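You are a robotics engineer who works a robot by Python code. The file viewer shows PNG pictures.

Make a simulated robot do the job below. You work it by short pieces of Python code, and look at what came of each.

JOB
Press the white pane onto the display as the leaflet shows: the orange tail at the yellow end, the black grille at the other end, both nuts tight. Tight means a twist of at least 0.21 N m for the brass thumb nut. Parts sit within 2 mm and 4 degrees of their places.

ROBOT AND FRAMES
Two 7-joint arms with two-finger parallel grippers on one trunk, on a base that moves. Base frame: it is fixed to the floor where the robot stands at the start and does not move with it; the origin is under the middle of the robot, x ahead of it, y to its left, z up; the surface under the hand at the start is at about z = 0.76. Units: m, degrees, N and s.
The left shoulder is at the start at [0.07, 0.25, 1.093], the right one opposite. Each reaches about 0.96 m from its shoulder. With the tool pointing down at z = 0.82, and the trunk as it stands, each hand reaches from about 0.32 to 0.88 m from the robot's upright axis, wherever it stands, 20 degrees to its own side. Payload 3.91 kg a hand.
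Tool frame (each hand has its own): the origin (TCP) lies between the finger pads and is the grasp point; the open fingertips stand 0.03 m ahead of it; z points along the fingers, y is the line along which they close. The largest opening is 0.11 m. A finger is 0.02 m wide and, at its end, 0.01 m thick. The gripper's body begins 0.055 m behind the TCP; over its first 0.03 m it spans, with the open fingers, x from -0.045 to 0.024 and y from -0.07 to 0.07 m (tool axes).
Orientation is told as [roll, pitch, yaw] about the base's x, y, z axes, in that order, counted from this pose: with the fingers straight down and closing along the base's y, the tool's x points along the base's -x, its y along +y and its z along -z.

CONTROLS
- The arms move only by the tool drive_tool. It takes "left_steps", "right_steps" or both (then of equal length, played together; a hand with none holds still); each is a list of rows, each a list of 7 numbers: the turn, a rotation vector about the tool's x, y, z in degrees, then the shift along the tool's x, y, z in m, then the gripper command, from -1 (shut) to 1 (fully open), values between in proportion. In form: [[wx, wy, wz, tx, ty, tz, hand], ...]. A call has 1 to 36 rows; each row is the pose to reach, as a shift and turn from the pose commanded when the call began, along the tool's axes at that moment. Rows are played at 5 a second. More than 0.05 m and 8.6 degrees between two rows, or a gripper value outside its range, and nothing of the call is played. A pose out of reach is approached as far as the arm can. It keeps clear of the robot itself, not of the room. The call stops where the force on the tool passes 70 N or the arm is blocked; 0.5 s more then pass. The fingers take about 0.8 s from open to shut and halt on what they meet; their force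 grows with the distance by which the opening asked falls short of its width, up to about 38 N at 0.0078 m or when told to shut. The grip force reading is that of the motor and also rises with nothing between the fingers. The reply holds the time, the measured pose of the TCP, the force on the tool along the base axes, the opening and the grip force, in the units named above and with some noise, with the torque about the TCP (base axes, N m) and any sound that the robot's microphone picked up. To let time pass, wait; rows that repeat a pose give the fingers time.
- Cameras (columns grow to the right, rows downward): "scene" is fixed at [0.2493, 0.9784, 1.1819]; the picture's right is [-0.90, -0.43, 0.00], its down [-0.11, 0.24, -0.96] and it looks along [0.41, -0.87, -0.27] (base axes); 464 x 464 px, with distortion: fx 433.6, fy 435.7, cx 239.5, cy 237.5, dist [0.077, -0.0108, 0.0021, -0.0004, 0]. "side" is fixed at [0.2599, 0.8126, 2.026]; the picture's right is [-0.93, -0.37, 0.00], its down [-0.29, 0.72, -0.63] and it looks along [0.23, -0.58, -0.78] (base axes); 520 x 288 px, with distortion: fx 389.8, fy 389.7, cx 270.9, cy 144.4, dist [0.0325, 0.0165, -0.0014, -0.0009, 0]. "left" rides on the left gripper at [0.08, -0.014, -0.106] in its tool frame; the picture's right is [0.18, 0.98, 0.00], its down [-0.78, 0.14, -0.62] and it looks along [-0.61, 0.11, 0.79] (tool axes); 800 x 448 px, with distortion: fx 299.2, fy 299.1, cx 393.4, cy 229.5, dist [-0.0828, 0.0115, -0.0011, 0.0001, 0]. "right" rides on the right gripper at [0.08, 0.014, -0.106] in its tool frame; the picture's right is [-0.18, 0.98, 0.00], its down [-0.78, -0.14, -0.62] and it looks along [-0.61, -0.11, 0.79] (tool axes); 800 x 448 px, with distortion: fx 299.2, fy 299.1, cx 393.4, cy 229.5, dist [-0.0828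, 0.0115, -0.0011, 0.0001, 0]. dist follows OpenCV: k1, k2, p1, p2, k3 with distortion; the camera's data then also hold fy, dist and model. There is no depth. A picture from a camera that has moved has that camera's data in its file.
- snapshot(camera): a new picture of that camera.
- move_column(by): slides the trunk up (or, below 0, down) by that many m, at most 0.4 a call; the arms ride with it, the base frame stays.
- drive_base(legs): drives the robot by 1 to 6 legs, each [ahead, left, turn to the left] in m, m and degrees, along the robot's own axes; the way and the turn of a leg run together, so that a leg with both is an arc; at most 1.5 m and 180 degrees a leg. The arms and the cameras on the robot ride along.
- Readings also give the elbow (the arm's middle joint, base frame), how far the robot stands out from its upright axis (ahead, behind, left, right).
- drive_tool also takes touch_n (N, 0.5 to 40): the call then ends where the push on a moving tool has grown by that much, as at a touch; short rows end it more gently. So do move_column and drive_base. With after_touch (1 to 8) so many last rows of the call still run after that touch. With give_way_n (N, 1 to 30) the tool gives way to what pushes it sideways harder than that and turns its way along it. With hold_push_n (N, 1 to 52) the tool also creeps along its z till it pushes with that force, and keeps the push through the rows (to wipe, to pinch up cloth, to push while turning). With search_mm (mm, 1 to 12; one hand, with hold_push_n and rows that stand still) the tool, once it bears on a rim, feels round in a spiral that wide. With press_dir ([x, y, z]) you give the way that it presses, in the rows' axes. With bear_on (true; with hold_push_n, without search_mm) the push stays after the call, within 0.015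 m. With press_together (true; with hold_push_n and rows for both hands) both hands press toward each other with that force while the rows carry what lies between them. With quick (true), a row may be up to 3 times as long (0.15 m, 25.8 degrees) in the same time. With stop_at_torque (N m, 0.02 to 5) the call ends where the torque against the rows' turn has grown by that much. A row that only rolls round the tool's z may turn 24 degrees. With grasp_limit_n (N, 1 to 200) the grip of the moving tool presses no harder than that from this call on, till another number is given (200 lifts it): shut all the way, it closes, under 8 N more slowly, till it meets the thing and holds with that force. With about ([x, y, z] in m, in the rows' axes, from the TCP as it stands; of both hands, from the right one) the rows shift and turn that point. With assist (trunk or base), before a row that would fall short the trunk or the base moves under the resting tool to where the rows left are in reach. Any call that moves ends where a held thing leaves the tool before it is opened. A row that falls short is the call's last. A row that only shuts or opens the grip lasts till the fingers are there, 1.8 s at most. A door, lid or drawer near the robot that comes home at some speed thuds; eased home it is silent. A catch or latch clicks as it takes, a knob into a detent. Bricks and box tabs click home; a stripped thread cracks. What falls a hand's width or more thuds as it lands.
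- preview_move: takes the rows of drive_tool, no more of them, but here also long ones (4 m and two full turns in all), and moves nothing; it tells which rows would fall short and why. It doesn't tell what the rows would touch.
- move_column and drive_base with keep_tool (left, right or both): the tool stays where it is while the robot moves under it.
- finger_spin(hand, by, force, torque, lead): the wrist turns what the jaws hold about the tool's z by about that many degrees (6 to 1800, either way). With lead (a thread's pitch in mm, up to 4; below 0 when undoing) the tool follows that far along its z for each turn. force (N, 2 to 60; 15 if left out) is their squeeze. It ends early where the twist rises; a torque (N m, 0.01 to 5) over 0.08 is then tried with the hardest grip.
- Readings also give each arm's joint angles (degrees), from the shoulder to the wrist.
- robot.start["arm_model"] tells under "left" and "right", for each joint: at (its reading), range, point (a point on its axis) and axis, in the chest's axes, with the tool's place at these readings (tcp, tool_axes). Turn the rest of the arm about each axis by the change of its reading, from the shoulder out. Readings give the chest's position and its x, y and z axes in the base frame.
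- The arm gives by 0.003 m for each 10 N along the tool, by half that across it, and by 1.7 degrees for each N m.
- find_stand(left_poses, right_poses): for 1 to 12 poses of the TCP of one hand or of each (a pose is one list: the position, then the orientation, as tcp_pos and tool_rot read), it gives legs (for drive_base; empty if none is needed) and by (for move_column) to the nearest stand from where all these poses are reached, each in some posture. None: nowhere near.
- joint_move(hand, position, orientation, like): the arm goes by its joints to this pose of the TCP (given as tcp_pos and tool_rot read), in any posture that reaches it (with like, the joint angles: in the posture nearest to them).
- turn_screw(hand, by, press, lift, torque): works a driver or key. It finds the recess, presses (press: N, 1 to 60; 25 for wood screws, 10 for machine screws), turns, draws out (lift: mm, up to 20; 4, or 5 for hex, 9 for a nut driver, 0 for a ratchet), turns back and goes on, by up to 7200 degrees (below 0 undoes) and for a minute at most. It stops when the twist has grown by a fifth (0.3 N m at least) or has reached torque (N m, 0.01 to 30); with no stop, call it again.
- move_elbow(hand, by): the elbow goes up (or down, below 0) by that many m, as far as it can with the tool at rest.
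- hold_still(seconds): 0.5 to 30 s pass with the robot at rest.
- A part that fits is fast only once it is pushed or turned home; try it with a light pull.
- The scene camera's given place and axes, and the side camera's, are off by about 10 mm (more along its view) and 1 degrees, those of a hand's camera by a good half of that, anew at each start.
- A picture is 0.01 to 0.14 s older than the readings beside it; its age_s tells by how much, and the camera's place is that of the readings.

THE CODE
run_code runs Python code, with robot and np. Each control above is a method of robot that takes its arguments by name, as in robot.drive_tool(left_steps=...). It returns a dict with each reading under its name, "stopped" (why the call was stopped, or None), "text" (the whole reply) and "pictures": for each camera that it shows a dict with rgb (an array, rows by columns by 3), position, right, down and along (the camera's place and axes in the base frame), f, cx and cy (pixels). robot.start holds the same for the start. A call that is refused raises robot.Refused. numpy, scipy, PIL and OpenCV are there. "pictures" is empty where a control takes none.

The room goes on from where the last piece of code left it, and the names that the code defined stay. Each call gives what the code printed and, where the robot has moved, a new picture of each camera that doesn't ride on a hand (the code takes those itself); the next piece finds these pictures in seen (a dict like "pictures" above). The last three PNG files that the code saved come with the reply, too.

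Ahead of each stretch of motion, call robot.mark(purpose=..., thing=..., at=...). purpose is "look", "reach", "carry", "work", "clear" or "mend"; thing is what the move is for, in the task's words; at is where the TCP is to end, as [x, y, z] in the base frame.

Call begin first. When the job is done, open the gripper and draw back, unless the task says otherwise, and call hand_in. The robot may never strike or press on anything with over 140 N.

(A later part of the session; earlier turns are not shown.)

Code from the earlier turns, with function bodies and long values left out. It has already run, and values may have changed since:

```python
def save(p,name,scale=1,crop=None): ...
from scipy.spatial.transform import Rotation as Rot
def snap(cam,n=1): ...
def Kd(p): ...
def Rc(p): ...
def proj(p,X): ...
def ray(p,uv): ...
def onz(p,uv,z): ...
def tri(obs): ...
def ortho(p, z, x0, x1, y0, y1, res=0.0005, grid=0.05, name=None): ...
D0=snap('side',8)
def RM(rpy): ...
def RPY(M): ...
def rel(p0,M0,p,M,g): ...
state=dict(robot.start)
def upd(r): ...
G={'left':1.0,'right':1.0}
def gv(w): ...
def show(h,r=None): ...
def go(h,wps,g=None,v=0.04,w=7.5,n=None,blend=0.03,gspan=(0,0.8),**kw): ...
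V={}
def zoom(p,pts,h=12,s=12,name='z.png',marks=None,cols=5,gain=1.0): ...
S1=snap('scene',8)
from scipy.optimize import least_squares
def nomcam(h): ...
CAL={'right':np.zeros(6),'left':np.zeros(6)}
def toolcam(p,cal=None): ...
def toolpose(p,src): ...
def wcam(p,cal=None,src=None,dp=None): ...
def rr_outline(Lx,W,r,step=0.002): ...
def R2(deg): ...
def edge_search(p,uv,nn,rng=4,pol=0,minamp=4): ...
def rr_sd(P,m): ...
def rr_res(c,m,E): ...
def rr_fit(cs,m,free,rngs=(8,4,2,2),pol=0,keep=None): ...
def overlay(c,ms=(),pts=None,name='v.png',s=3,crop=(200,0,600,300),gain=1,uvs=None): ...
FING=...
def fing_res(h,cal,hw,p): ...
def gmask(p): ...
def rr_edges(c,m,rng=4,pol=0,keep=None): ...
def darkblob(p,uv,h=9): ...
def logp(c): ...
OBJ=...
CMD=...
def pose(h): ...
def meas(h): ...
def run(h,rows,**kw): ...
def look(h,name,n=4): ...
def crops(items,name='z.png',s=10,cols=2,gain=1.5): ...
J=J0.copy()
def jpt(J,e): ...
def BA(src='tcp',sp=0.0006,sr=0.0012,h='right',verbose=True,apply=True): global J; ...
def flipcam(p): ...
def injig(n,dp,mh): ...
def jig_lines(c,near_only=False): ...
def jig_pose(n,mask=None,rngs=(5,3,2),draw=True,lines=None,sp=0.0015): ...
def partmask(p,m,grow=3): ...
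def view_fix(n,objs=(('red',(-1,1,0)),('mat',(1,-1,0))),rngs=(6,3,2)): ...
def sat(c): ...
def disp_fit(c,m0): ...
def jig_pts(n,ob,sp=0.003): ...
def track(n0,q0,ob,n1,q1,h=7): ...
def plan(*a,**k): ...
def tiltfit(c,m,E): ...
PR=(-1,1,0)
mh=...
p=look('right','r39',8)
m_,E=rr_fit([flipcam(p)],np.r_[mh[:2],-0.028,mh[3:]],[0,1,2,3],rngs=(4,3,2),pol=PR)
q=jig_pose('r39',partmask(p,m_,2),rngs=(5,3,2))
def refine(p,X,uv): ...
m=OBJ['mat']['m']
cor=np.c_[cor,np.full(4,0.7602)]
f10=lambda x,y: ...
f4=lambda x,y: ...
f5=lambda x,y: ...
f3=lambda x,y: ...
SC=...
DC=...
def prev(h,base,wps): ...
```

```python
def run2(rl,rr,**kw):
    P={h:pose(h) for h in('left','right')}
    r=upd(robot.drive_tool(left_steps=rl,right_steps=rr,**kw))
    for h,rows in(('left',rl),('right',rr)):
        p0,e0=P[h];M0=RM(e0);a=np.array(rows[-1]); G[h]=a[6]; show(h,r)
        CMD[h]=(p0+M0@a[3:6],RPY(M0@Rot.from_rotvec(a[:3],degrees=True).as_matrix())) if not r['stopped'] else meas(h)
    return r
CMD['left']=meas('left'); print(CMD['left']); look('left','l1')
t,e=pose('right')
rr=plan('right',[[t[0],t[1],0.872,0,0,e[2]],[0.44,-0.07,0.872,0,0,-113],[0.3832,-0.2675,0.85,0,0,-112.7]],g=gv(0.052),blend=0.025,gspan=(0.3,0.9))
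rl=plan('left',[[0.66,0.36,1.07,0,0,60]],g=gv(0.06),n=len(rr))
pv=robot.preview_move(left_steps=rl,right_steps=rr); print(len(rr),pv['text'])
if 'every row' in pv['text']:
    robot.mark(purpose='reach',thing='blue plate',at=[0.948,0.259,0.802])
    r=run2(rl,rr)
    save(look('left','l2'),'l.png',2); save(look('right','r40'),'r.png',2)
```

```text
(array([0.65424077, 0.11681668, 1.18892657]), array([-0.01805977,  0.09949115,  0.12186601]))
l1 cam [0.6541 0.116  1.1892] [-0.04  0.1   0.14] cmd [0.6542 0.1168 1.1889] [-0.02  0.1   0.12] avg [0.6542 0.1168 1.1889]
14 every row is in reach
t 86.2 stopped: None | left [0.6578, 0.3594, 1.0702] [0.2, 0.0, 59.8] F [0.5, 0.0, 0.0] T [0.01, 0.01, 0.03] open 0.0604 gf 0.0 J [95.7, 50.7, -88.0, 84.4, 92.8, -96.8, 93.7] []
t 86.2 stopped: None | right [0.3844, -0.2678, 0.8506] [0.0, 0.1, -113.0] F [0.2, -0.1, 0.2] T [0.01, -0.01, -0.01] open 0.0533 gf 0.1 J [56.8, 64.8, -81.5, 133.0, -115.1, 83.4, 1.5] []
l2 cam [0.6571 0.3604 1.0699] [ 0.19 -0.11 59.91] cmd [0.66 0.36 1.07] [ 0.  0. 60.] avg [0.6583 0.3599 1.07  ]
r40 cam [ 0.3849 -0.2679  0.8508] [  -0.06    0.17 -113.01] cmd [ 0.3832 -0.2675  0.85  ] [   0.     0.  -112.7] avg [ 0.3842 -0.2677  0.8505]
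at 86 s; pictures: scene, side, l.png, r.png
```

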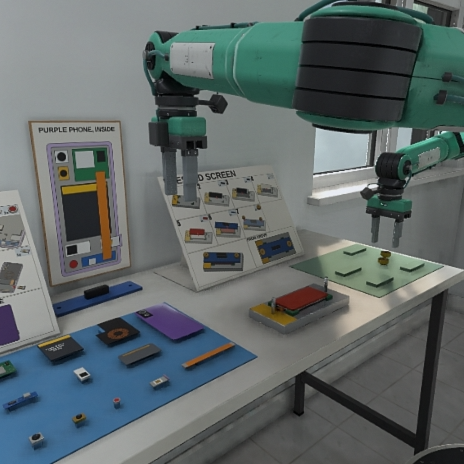

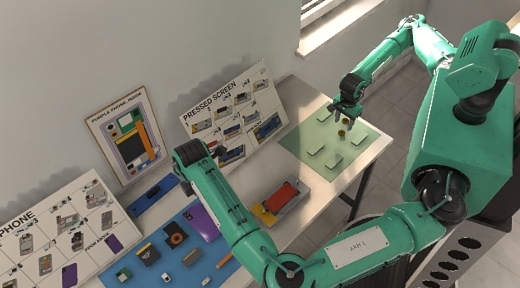

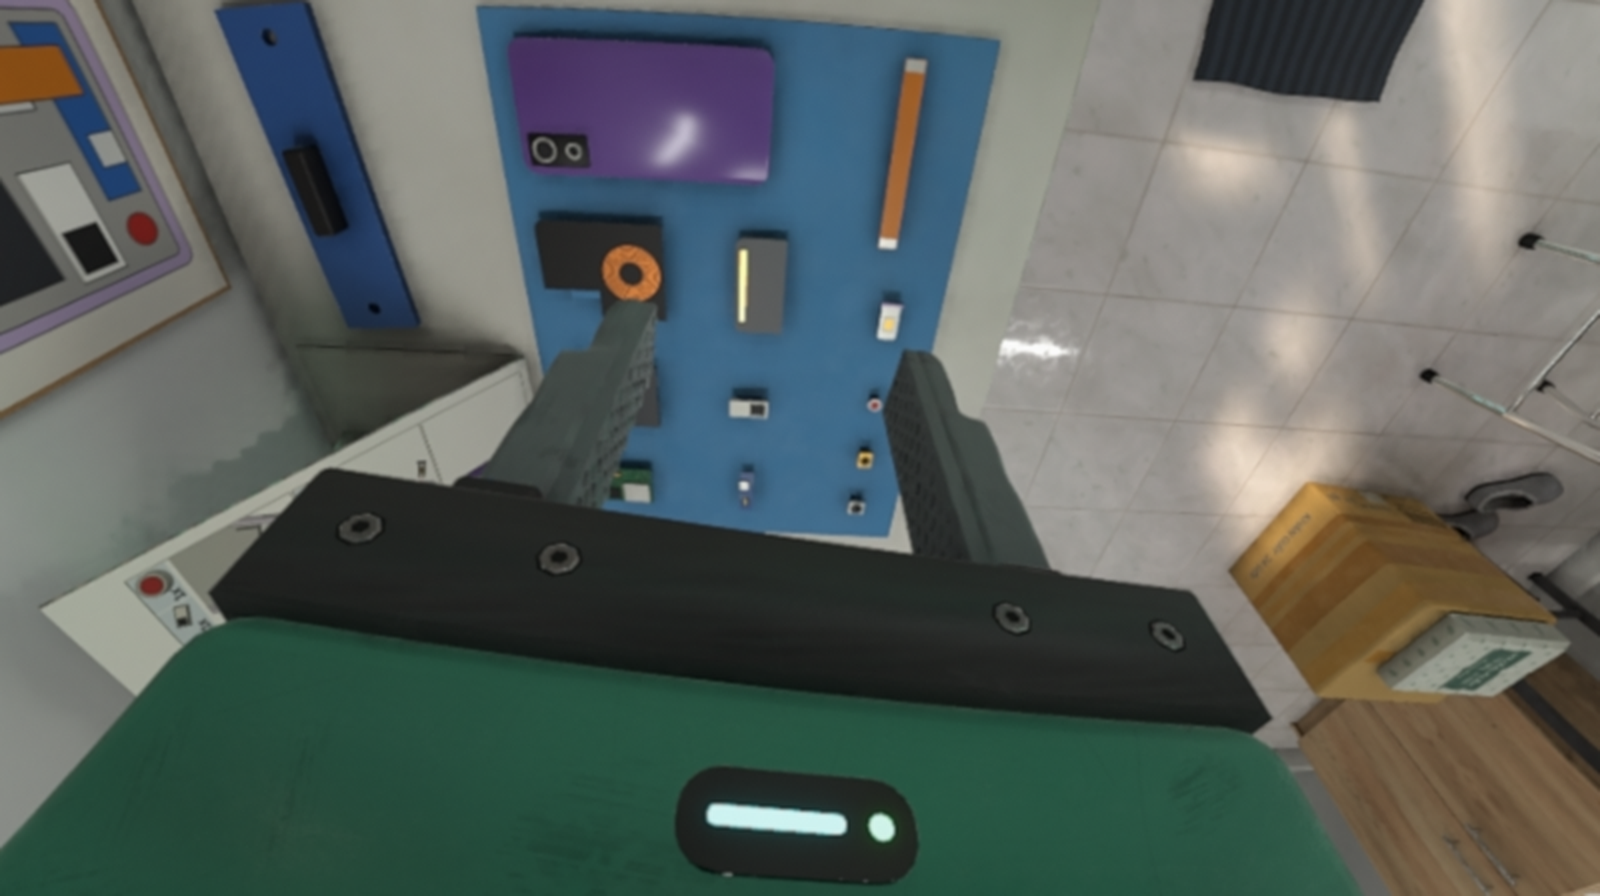

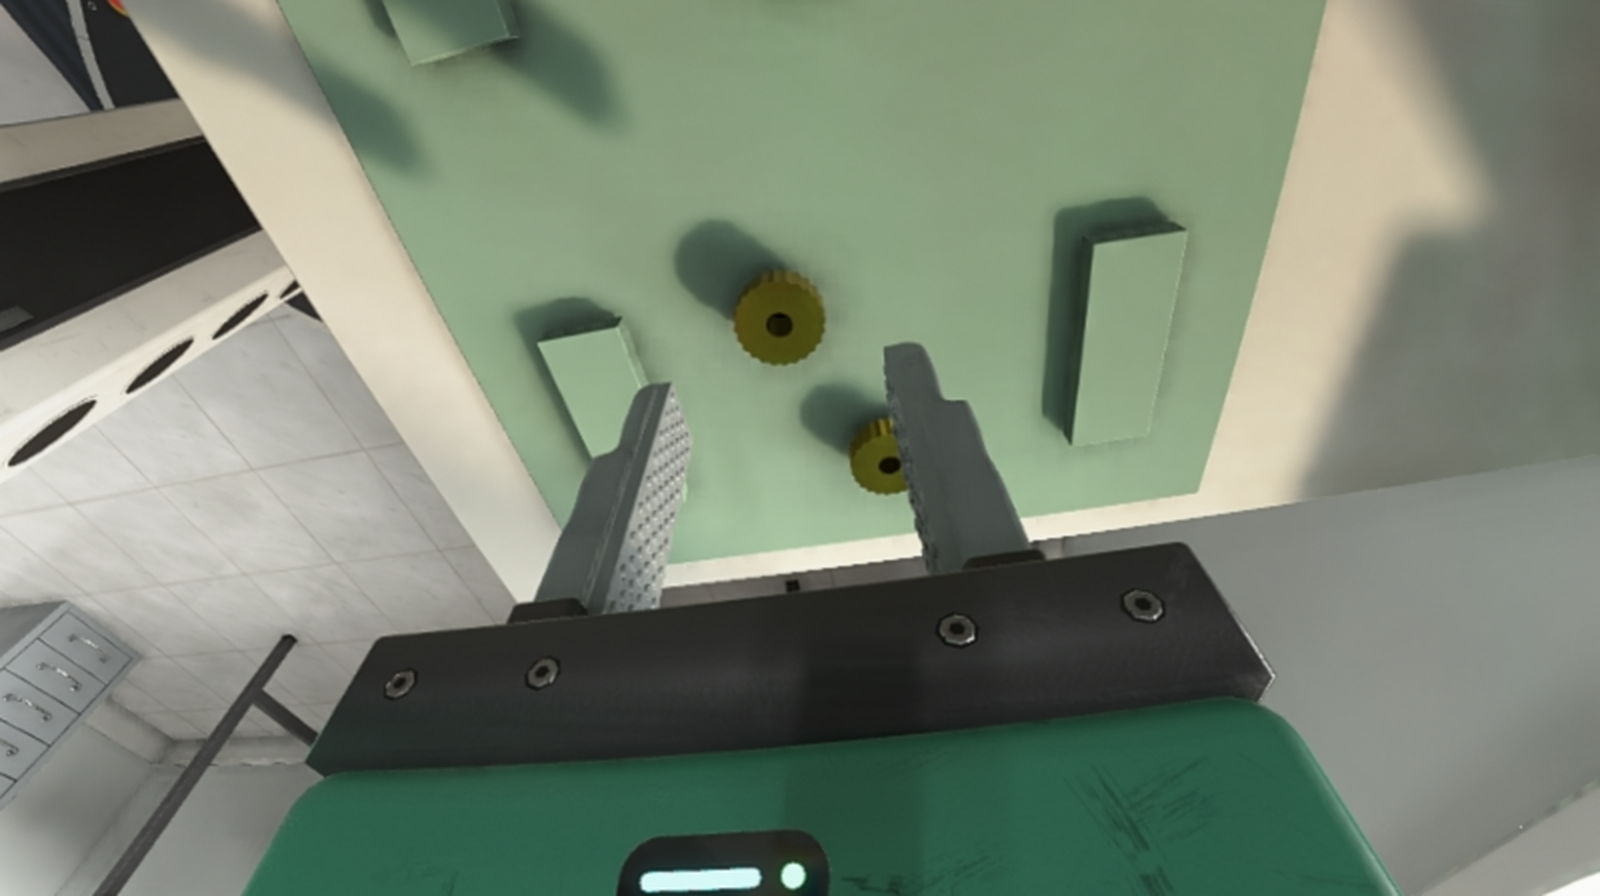

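```python
r=upd(robot.drive_base(legs=[[0.094,0.111,-16]],keep_tool='right')); print(r['text'])
for h in('left','right'): CMD[h]=meas(h)
save(look('left','l3'),'l.png',2); save(look('right','r41'),'r.png',2)
```

```text
clock: 90.1
left_tcp_pos: [0.8402, 0.2681, 1.0709]
left_tool_rot: [0.3, -0.2, 44.4]
left_force: [-0.2, 0.2, -0.3]
left_wrist_torque: [0.02, 0.0, -0.02]
left_opening: 0.0604
left_grip_force: 0.0
left_joint angles: [95.7, 50.7, -88.0, 84.3, 92.8, -96.8, 93.7]
left_elbow: [0.5823, 0.5367, 1.2209]
right_tcp_pos: [0.3901, -0.2666, 0.8505]
right_tool_rot: [-0.2, 0.2, -112.2]
right_force: [0.0, -0.1, 1.2]
right_wrist_torque: [0.0, -0.01, 0.01]
right_opening: 0.0533
right_grip_force: 0.0
right_joint angles: [56.7, 67.2, -83.0, 135.5, -116.1, 82.3, -14.0]
right_elbow: [0.1556, -0.5492, 1.0981]
trunk travel left (down, up): [-0.627, 0.313]
robot x, y, heading: [0.1082, 0.0958, -15.8]
stands out: [0.718, 0.29, 0.62, 0.681]
chest position: [0.1157, 0.0958, 1.1909]
chest axes: [[0.9637, -0.2668, -0.0036], [0.2668, 0.9638, 0.0], [0.0035, -0.001, 1.0]]
l3 cam [0.8412 0.267  1.0696] [ 0.23 -0.18 44.29] cmd [0.8407 0.2676 1.0703] [ 0.26 -0.19 44.34] avg [0.8407 0.2676 1.0703]
r41 cam [ 0.3909 -0.2663  0.85  ] [  -0.16    0.11 -112.2 ] cmd [ 0.3905 -0.2664  0.8502] [  -0.18    0.16 -112.2 ] avg [ 0.3905 -0.2664  0.8502]
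at 90 s; pictures: scene, side, l.png, r.png
```

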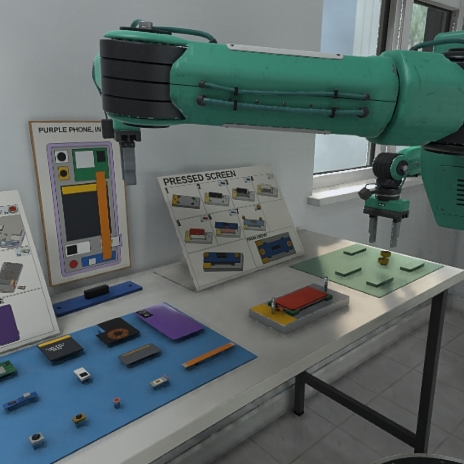

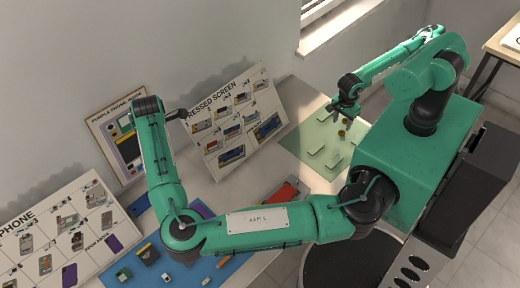

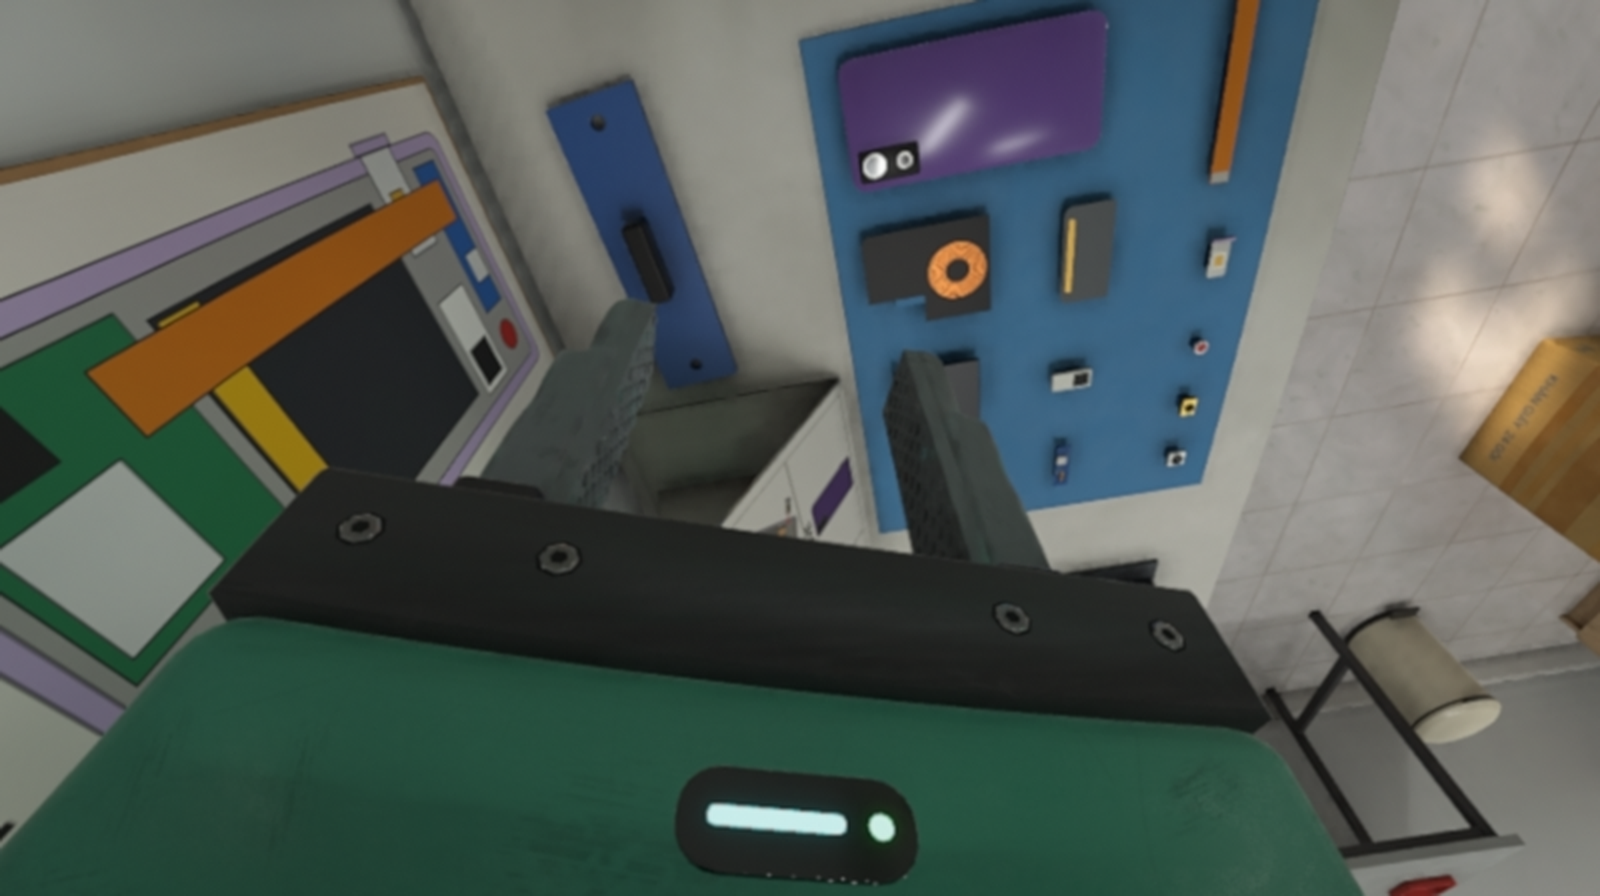

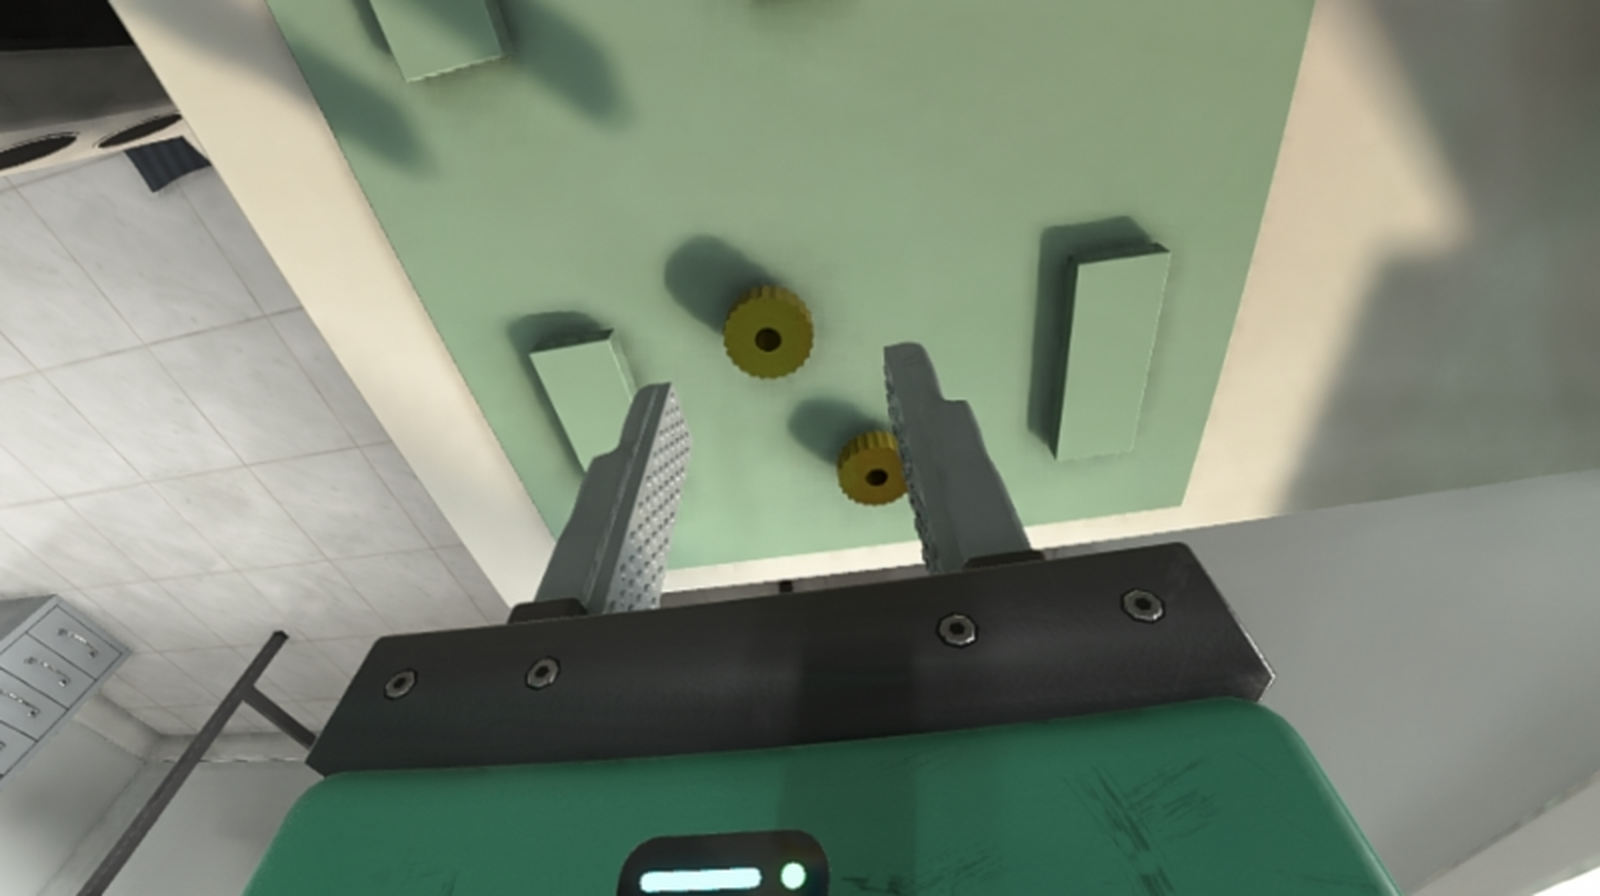

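```python
for n,a,b in(('r40',(389.5,162),(444,232.5)),('r41',(383.7,169.7),(438,238.5))):
    print(n,onz(wcam(V[n]),[darkblob(V[n],a,9),darkblob(V[n],b,7)],0.776).round(4))
h2=lambda x,y:(x/2-0.25,y/2-0.25)
LP={'bFR':{'l0':h2(881,362),'l2':h2(478,6),'l3':h2(800,42)},'bNL':{'l0':h2(1458,347),'l2':h2(888,537),'l3':h2(1201,483)},'bFL':{'l0':h2(1170,553),'l3':h2(880,533)},
'coil':{'l0':h2(1087,391),'l2':h2(631,273),'l3':h2(957,269)},'hR':{'l0':h2(805,478),'l2':h2(269,37),'l3':h2(598,122)},'hL':{'l0':h2(952,545),'l2':h2(374,308),'l3':h2(695,365)},
'red':{'l0':h2(1346,284),'l2':h2(874,405),'l3':h2(1200,347)},'yel':{'l0':h2(1378,323),'l2':h2(865,460),'l3':h2(1188,407)},'wh':{'l0':h2(1405,357),'l2':h2(856,508),'l3':h2(1176,458)},'chip':{'l0':h2(1303,230),'l2':h2(888,324),'l3':h2(1218,260)}}
ks=[(n,uv) for o in LP.values() for n,uv in o.items()]
zoom([V[n] for n,_ in ks],[uv for _,uv in ks],h=9,s=11,cols=8,gain=1.3)
fk=[('l0',h2(553,287)),('l0',h2(556,355)),('l0',h2(1002,364)),('l0',h2(969,425)),('l1',h2(553,287)),('l1',h2(556,355)),('l1',h2(1002,364)),('l1',h2(969,425)),('l2',h2(656,304)),('l2',h2(655,366)),('l2',h2(905,351)),('l2',h2(884,410)),('l3',h2(656,304)),('l3',h2(655,366)),('l3',h2(905,351)),('l3',h2(884,410))]
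zoom([V[n] for n,_ in fk],[uv for _,uv in fk],h=12,s=12,cols=4,gain=1.6,name='z2.png')
```

```text
r40 [[ 0.3827 -0.2673  0.776 ]
 [ 0.3855 -0.3377  0.776 ]]
r41 [[ 0.383  -0.2682  0.776 ]
 [ 0.3859 -0.3386  0.776 ]]
at 90 s; pictures: z.png, z2.png
```

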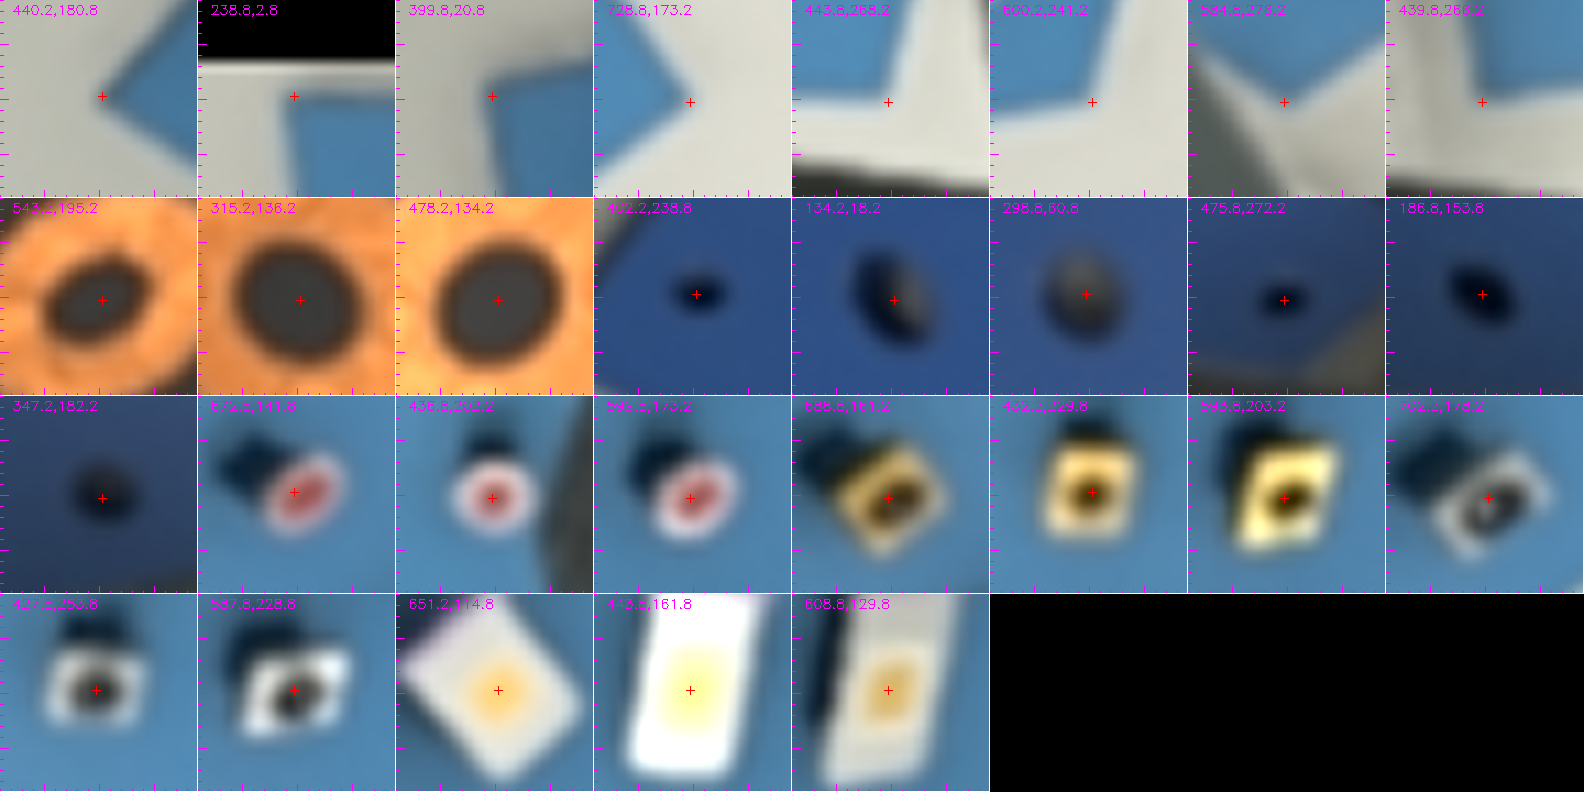

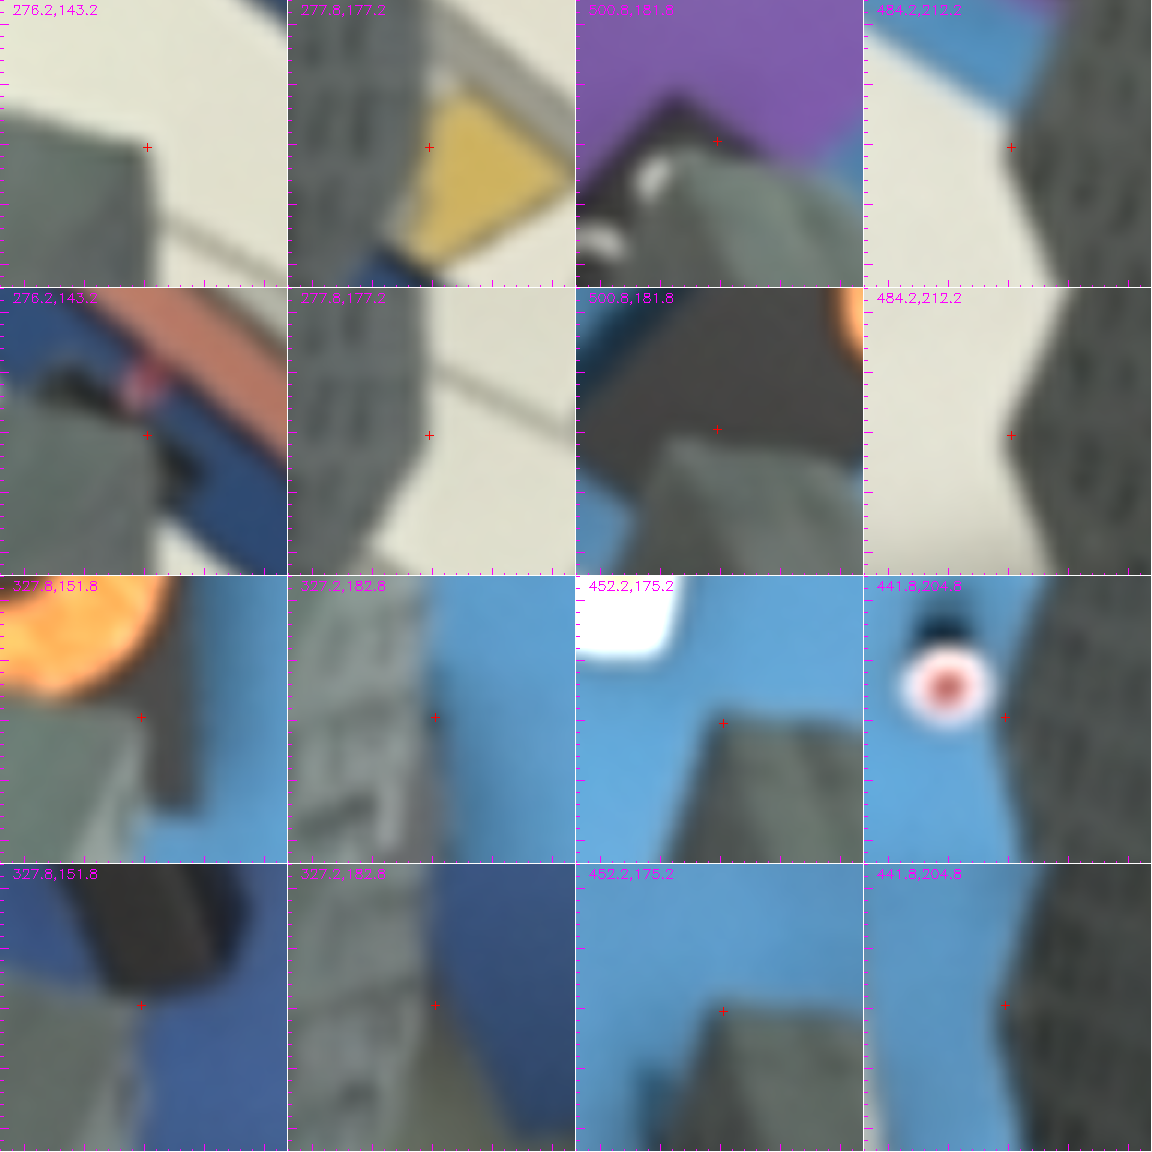

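```python
FING['left']=[(0.11,[(276.4,143.3),(277.7,177.6),(496.7,182.0),(483.5,212.6)]),(0.0604,[(327.9,151.9),(326.6,184.5),(451.4,174.2),(440.9,205.6)])]
LP['bFR']={'l0':(439.8,180.9),'l2':(238.0,2.6),'l3':(399.0,19.8)}; LP['bNL']['l0']=(729.2,173.1); LP['bFL']['l0']=(585.0,276.9)
LP['coil']={n:darkblob(V[n],uv,8) for n,uv in LP['coil'].items()}
LP['hR']={'l0':(402.4,238.8),'l2':(134.2,18.1),'l3':(298.6,61.1)}; LP['hL']={'l0':(475.7,272.3),'l2':(186.8,153.8),'l3':(347.5,181.9)}
LP['red']={'l0':(673.4,142.0),'l2':(436.9,202.2),'l3':(600.3,173.2)}; LP['yel']={'l0':(689.1,161.5),'l2':(432.0,230.0),'l3':(593.9,203.4)}; LP['wh']={'l0':(702.7,179.1),'l2':(427.7,254),'l3':(588.1,229.4)}
t,M=toolpose(V['l0'],'cam'); V['l0']['tcp']=(V['l0']['tcp']+t)/2
LJO={}; LSIG={}
def BAL(sp=0.0008,sr=0.0015):
    names=sorted({n for o in LP.values() for n in o}|set(LJO)); pk=[k for k,o in LP.items() if len(o)>1]
    x0=np.concatenate([CAL['left'],np.zeros(6*len(names)),np.zeros(3)]+[tri([(wcam(V[n]),uv) for n,uv in LP[k].items()])[0] for k in pk])
    def unp(x): N=6+6*len(names); return x[:6],dict(zip(names,x[6:N].reshape(-1,6))),x[N:N+3],dict(zip(pk,x[N+3:].reshape(-1,3)))
    def f(x):
        cal,dp,dj,X=unp(x); c={n:wcam(V[n],cal,'tcp',dp[n]) for n in names}
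        out=[cal[:3]/0.004,cal[3:]/0.01,fing_res('left',cal,0.0096,V['l0']),dj/0.002]
        for n in names: out+=[dp[n][:3]/sp,dp[n][3:]/sr]
        for k in pk:
            for n,uv in LP[k].items(): out.append((proj(c[n],X[k])[0]-uv)/(0.5 if k[0]=='b' else 0.3))
        for n,ob in LJO.items(): out.append(((proj(c[n],[jpt(J,o[0])+dj for o in ob])-np.array([o[1:] for o in ob]))/0.5).ravel())
        out.append([(X['hR'][2]-X['hL'][2])/0.0002,(X['bFR'][2]-X['bNL'][2])/0.0002,(X['bFL'][2]-X['bNL'][2])/0.0002])
        return np.concatenate(out)
    s=least_squares(f,x0,x_scale=1e-3); cal,dp,dj,X=unp(s.x); CAL['left']=cal
    sd=np.sqrt(np.diag(np.linalg.inv(s.jac.T@s.jac)))
    print('cost',round(s.cost,1),'cal',cal.round(4),sd[:6].round(4),'dj',dj.round(4))
    for n in names: print(n,(dp[n][:3]*1000).round(2),np.degrees(dp[n][3:]).round(2))
    for k in X: print(k,X[k].round(4))
    v=X['hL']-X['hR']; print('plate',((X['hL']+X['hR'])/2).round(4),np.linalg.norm(v),np.degrees(np.arctan2(v[1],v[0])))
    return dp,dj,X
dpl,dj,XL=BAL()
crops([(V['l3'],(295,95,355,165)),(V['l2'],(128,58,188,128)),(V['l0'],(410,225,470,295))],cols=3,s=9,gain=2)
```

```text
cost 16.1 cal [-0.0082  0.0042  0.0021  0.0067  0.0017 -0.0094] [0.0004 0.0004 0.0003 0.0023 0.0028 0.0021] dj [-0. -0. -0.]
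l0 [-0.03  0.61 -0.31] [0.02 0.   0.02]
l2 [-0.4  -0.04  0.45] [ 0.02  0.02 -0.01]
l3 [ 0.43 -0.57 -0.14] [-0.06 -0.03  0.  ]
bFR [0.8003 0.2235 0.7557]
bNL [0.6776 0.724  0.7557]
bFL [0.9622 0.6036 0.7557]
coil [0.7859 0.3985 0.7675]
hR [0.927  0.1873 0.762 ]
hL [0.9865 0.3543 0.762 ]
red [0.6519 0.5596 0.7694]
yel [0.6737 0.6114 0.7702]
wh [0.6952 0.6618 0.7712]
chip [0.6247 0.4959 0.7673]
plate [0.9568 0.2708 0.762 ] 0.17728260547748428 70.36680598328594
at 90 s; pictures: z.png
```

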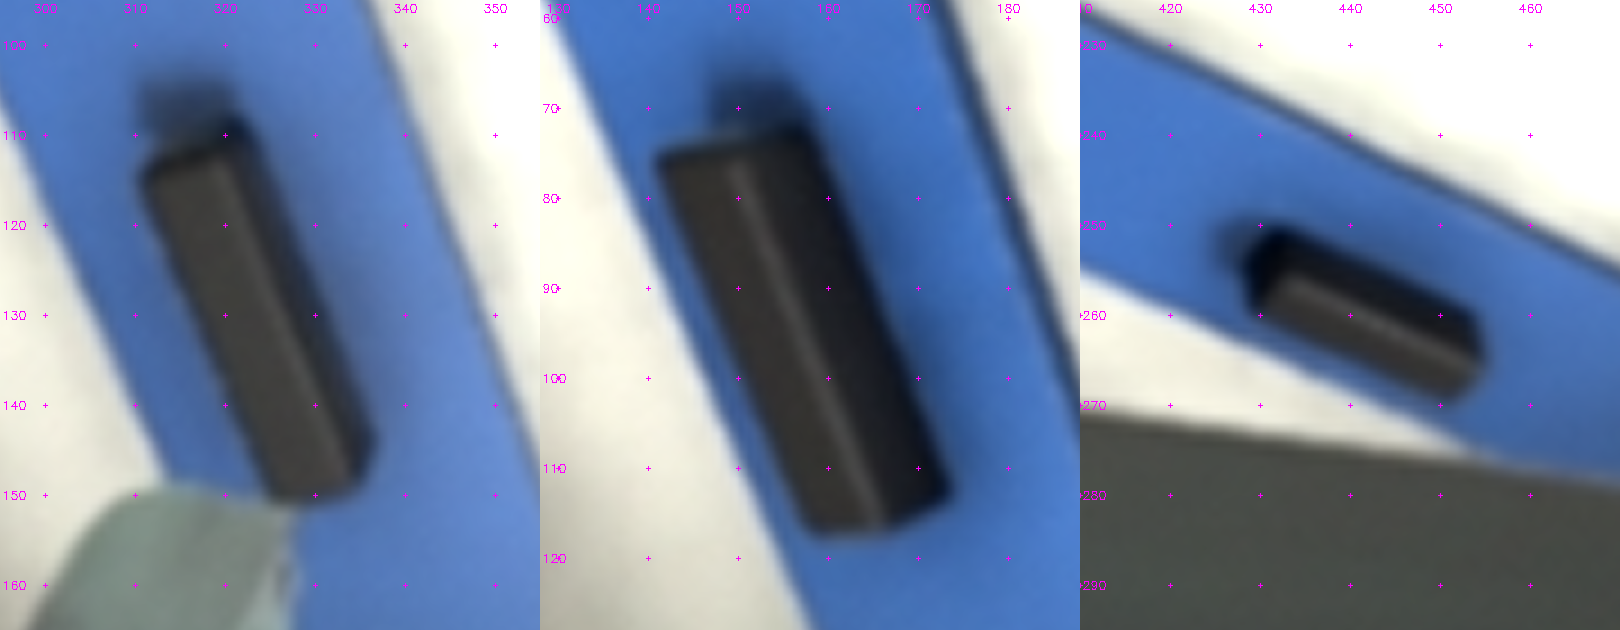

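```python
tc=toolcam(V['l3'])
for x_ in(0.062,0.066,0.07,0.074,-0.04,-0.06): print(x_,proj(tc,[[x_,0,0.036]]).round(1))
rows=plan('left',[[0.925,0.255,0.96,0,0,70.4],[0.948,0.251,0.89,0,0,70.4],[0.948,0.251,0.845,0,0,70.4]],g=gv(0.04),blend=0.04,v=0.035)
pv=robot.preview_move(left_steps=rows); print(len(rows),pv['text'])
if 'every row' in pv['text']:
    r=run('left',rows); save(look('left','l4'),'l.png',2)
```

```text
0.062 [[414.8  40.6]]
0.066 [[417.1  29.7]]
0.07 [[419.4  18.4]]
0.074 [[421.7   6.8]]
-0.04 [[376.  233.6]]
-0.06 [[371.3 257.6]]
10 every row is in reach
t 92.4 stopped: None | left [0.9474, 0.2486, 0.8454] [0.1, 0.0, 70.5] F [0.3, 0.0, 0.5] T [-0.05, 0.03, -0.01] open 0.0395 gf 0.2 J [77.9, 32.9, -90.8, 48.5, 87.2, -77.6, 102.0] []
{"left joints allow a turn about the tool's z of": [270.0, -70.0]}
l4 cam [0.9477 0.2509 0.8452] [ 0.11 -0.01 70.54] cmd [0.948 0.251 0.845] [ 0.   0.  70.4] avg [0.9477 0.2502 0.8452]
at 92 s; pictures: scene, side, l.png
```

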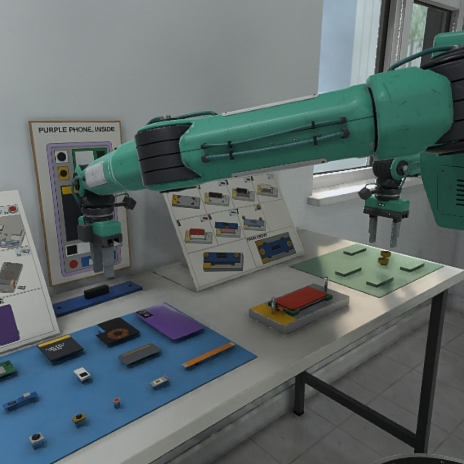

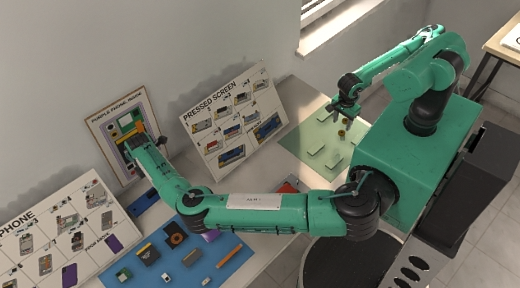

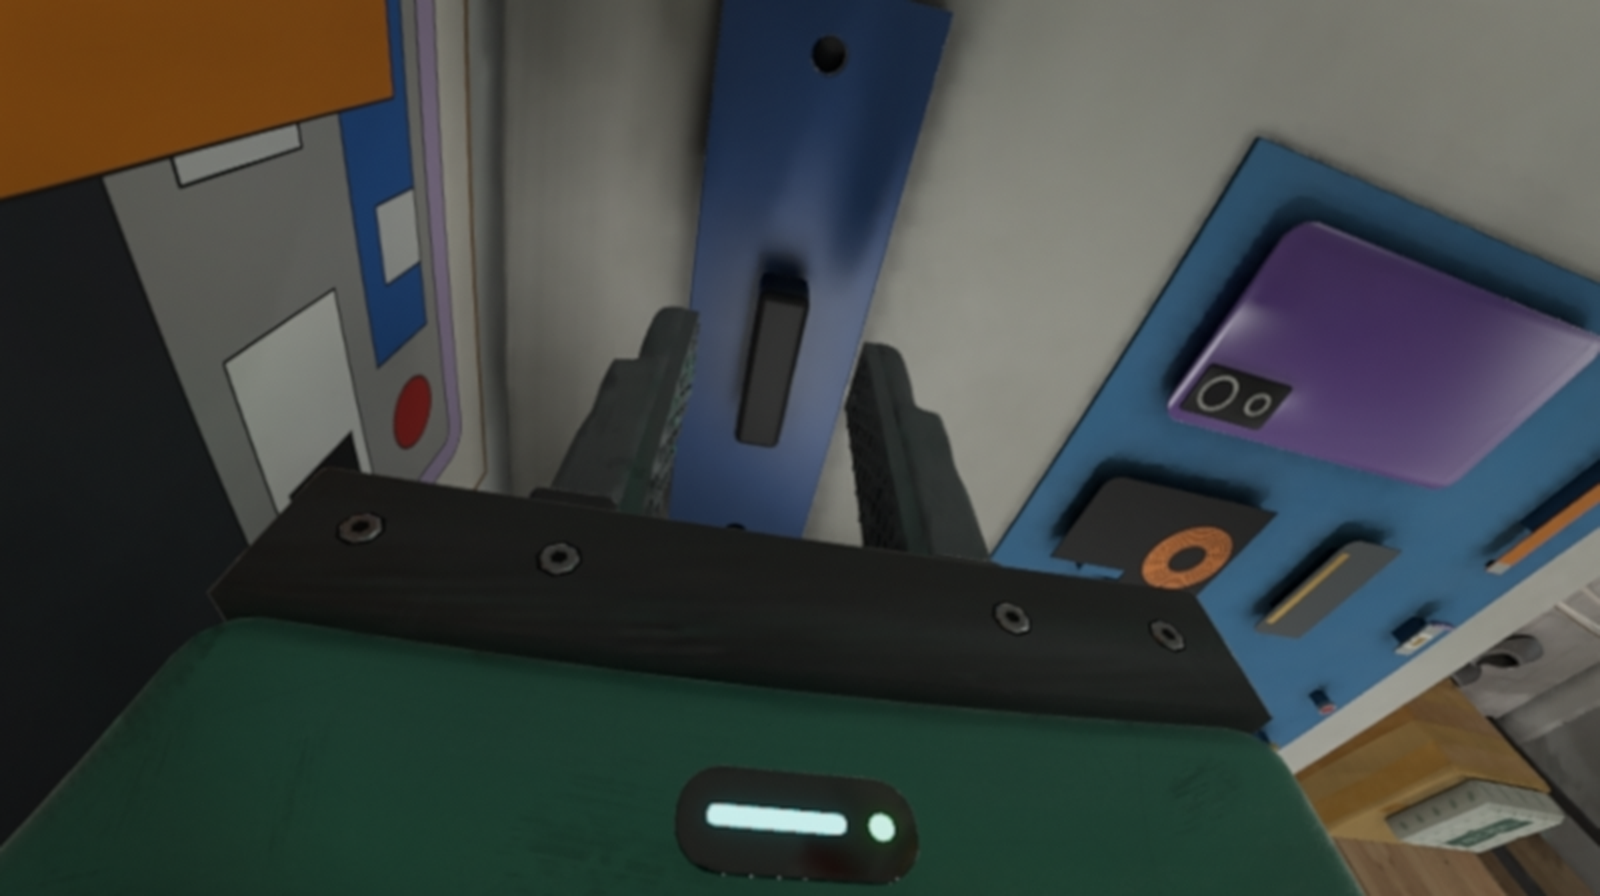

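```python
def circle_fit(c,X0,r0,pol,rngs=(4,2,2),n=48,mask=None,angs=None,fixr=False):
    x=np.r_[X0[:2],r0]; z=X0[2]
    a=np.linspace(0,2*np.pi,n,endpoint=False) if angs is None else np.radians(angs); N=np.c_[np.cos(a),np.sin(a)]
    for rng in rngs:
        X=np.c_[x[:2]+x[2]*N,np.full(len(a),z)]; uv=proj(c,X); t=proj(c,X+1e-5*np.c_[-N[:,1],N[:,0],0*a])-uv
        nn=np.c_[t[:,1],-t[:,0]]; nn/=np.linalg.norm(nn,axis=1)[:,None]; nn*=np.sign(((proj(c,X+1e-5*np.c_[N,0*a])-uv)*nn).sum(1))[:,None]
        e,ok=edge_search(c,uv,nn,rng,pol,3); e=e[ok]
        if mask is not None: e=e[mask[e[:,1].round().astype(int),e[:,0].round().astype(int)]==0]
        P=onz(c,e,z)[:,:2]
        x=least_squares(lambda x:np.r_[(np.linalg.norm(P-x[:2],axis=1)-x[2])*1e4,(x[2]-r0)*(1e6 if fixr else 0)],x,loss='soft_l1',x_scale=1e-4).x
    print('circle',x.round(5),len(e)); return np.r_[x[:2],z],x[2],e
p=V['l4']; c=wcam(p)
Xh,rh,e=circle_fit(c,onz(c,[h2(828,54)],0.764)[0],0.0045,(0,0,1))
LP['hR']['l4']=tuple(proj(c,Xh)[0]); LP['coil']['l4']=darkblob(p,h2(1187,558),11); LP['bFR']['l4']=h2(1258,139)
dpl,dj,XL=BAL()
c=wcam(p,dp=dpl['l4'])
Xh,rh,e=circle_fit(c,XL['hR'],0.0045,(0,0,1))
ce=(XL['hR']+XL['hL'])/2
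PB=(1,1,0)
mpl,E=rr_fit([c,wcam(V['l3'],dp=dpl['l3']),wcam(V['l2'],dp=dpl['l2'])],np.r_[ce,70.37,0.207,0.058,0.001,0.006],[0,1,3,4,5],rngs=(6,3,2),pol=PB)
for z in(0.780,0.784,0.788):
    print(z,((onz(c,[h2(763,287),h2(808,292),h2(735,443),h2(777,448)],z)[:,:2]-ce[:2])@R2(70.37)).round(4).tolist())
print(((onz(c,[h2(785,278)],ce[2])[:,:2]-ce[:2])@R2(70.37)).round(4))
print('poster',tri([(c,h2(487,476)),(wcam(V['l2']),h2(229,287))]))
overlay(c,[mpl],uvs=np.vstack([E[0][0],e]),crop=(300,0,520,280),s=4,gain=1.8)
# stud top diameter from the right camera
q37=jig_pose('r37',partmask(V['r37'],mh,2),draw=False); c37=wcam(V['r37'],dp=q37)
Xs,rs,e=circle_fit(c37,jpt(J,'us,0,hs'),0.0038,(0,0,-1)); print((Xs[:2]-J[:2])@R2(J[3]))
crops([(V['r37'],(315,0,375,35)),(V['r20'],(325,0,385,35)),(V['r31'],(315,0,375,35)),(p,(385,10,445,45))],s=12,gain=1.4)
```

```text
circle [0.92461 0.18921 0.00434] 48
cost 20.2 cal [-0.0082  0.0037  0.0021  0.0045  0.0018 -0.011 ] [0.0004 0.0004 0.0003 0.002  0.0025 0.0018] dj [0. 0. 0.]
l0 [ 0.19  1.09 -0.53] [0.02 0.01 0.01]
l2 [-0.37 -0.13  0.95] [ 0.03  0.01 -0.03]
l3 [-0.14 -0.18 -0.21] [-0.04 -0.01 -0.01]
l4 [ 0.31 -0.79 -0.21] [-0.02 -0.01  0.06]
bFR [0.7991 0.2247 0.7586]
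bNL [0.6764 0.7223 0.7587]
bFL [0.9596 0.6024 0.7587]
coil [0.7845 0.3982 0.7701]
hR [0.9251 0.1884 0.7642]
hL [0.9842 0.3546 0.7642]
red [0.6511 0.5584 0.7723]
yel [0.6727 0.6099 0.7732]
wh [0.6941 0.66   0.7743]
chip [0.6242 0.495  0.7701]
plate [0.9546 0.2715 0.7642] 0.1764319510396345 70.41008003332644
circle [0.92504 0.18833 0.00433] 48
fit [ 0.9538  0.27    0.7642 70.513   0.2118  0.0581  0.001   0.006 ] n 546 med 0.1
0.78 [[-0.0276, -0.0064], [-0.0286, 0.0069], [0.0303, -0.0065], [0.0296, 0.0083]]
0.784 [[-0.0292, -0.0066], [-0.0302, 0.0064], [0.0273, -0.0066], [0.0266, 0.0078]]
0.788 [[-0.0308, -0.0067], [-0.0318, 0.006], [0.0244, -0.0067], [0.0237, 0.0074]]
[[-0.0256  0.0004]]
poster (array([1.06505665, 0.29817496, 0.78082779]), [array([ 0.4, -0.4]), array([-0.2,  0.2])])
jig_pose r37 105 cost 4.3 [-0.4   0.86  0.43] [ 0.01 -0.    0.09] tcp [0.505  0.1253 0.8237]
circle [0.5386  0.20388 0.0034 ] 25
[0.08808855 0.00017037]
at 92 s; pictures: v.png, z.png
```

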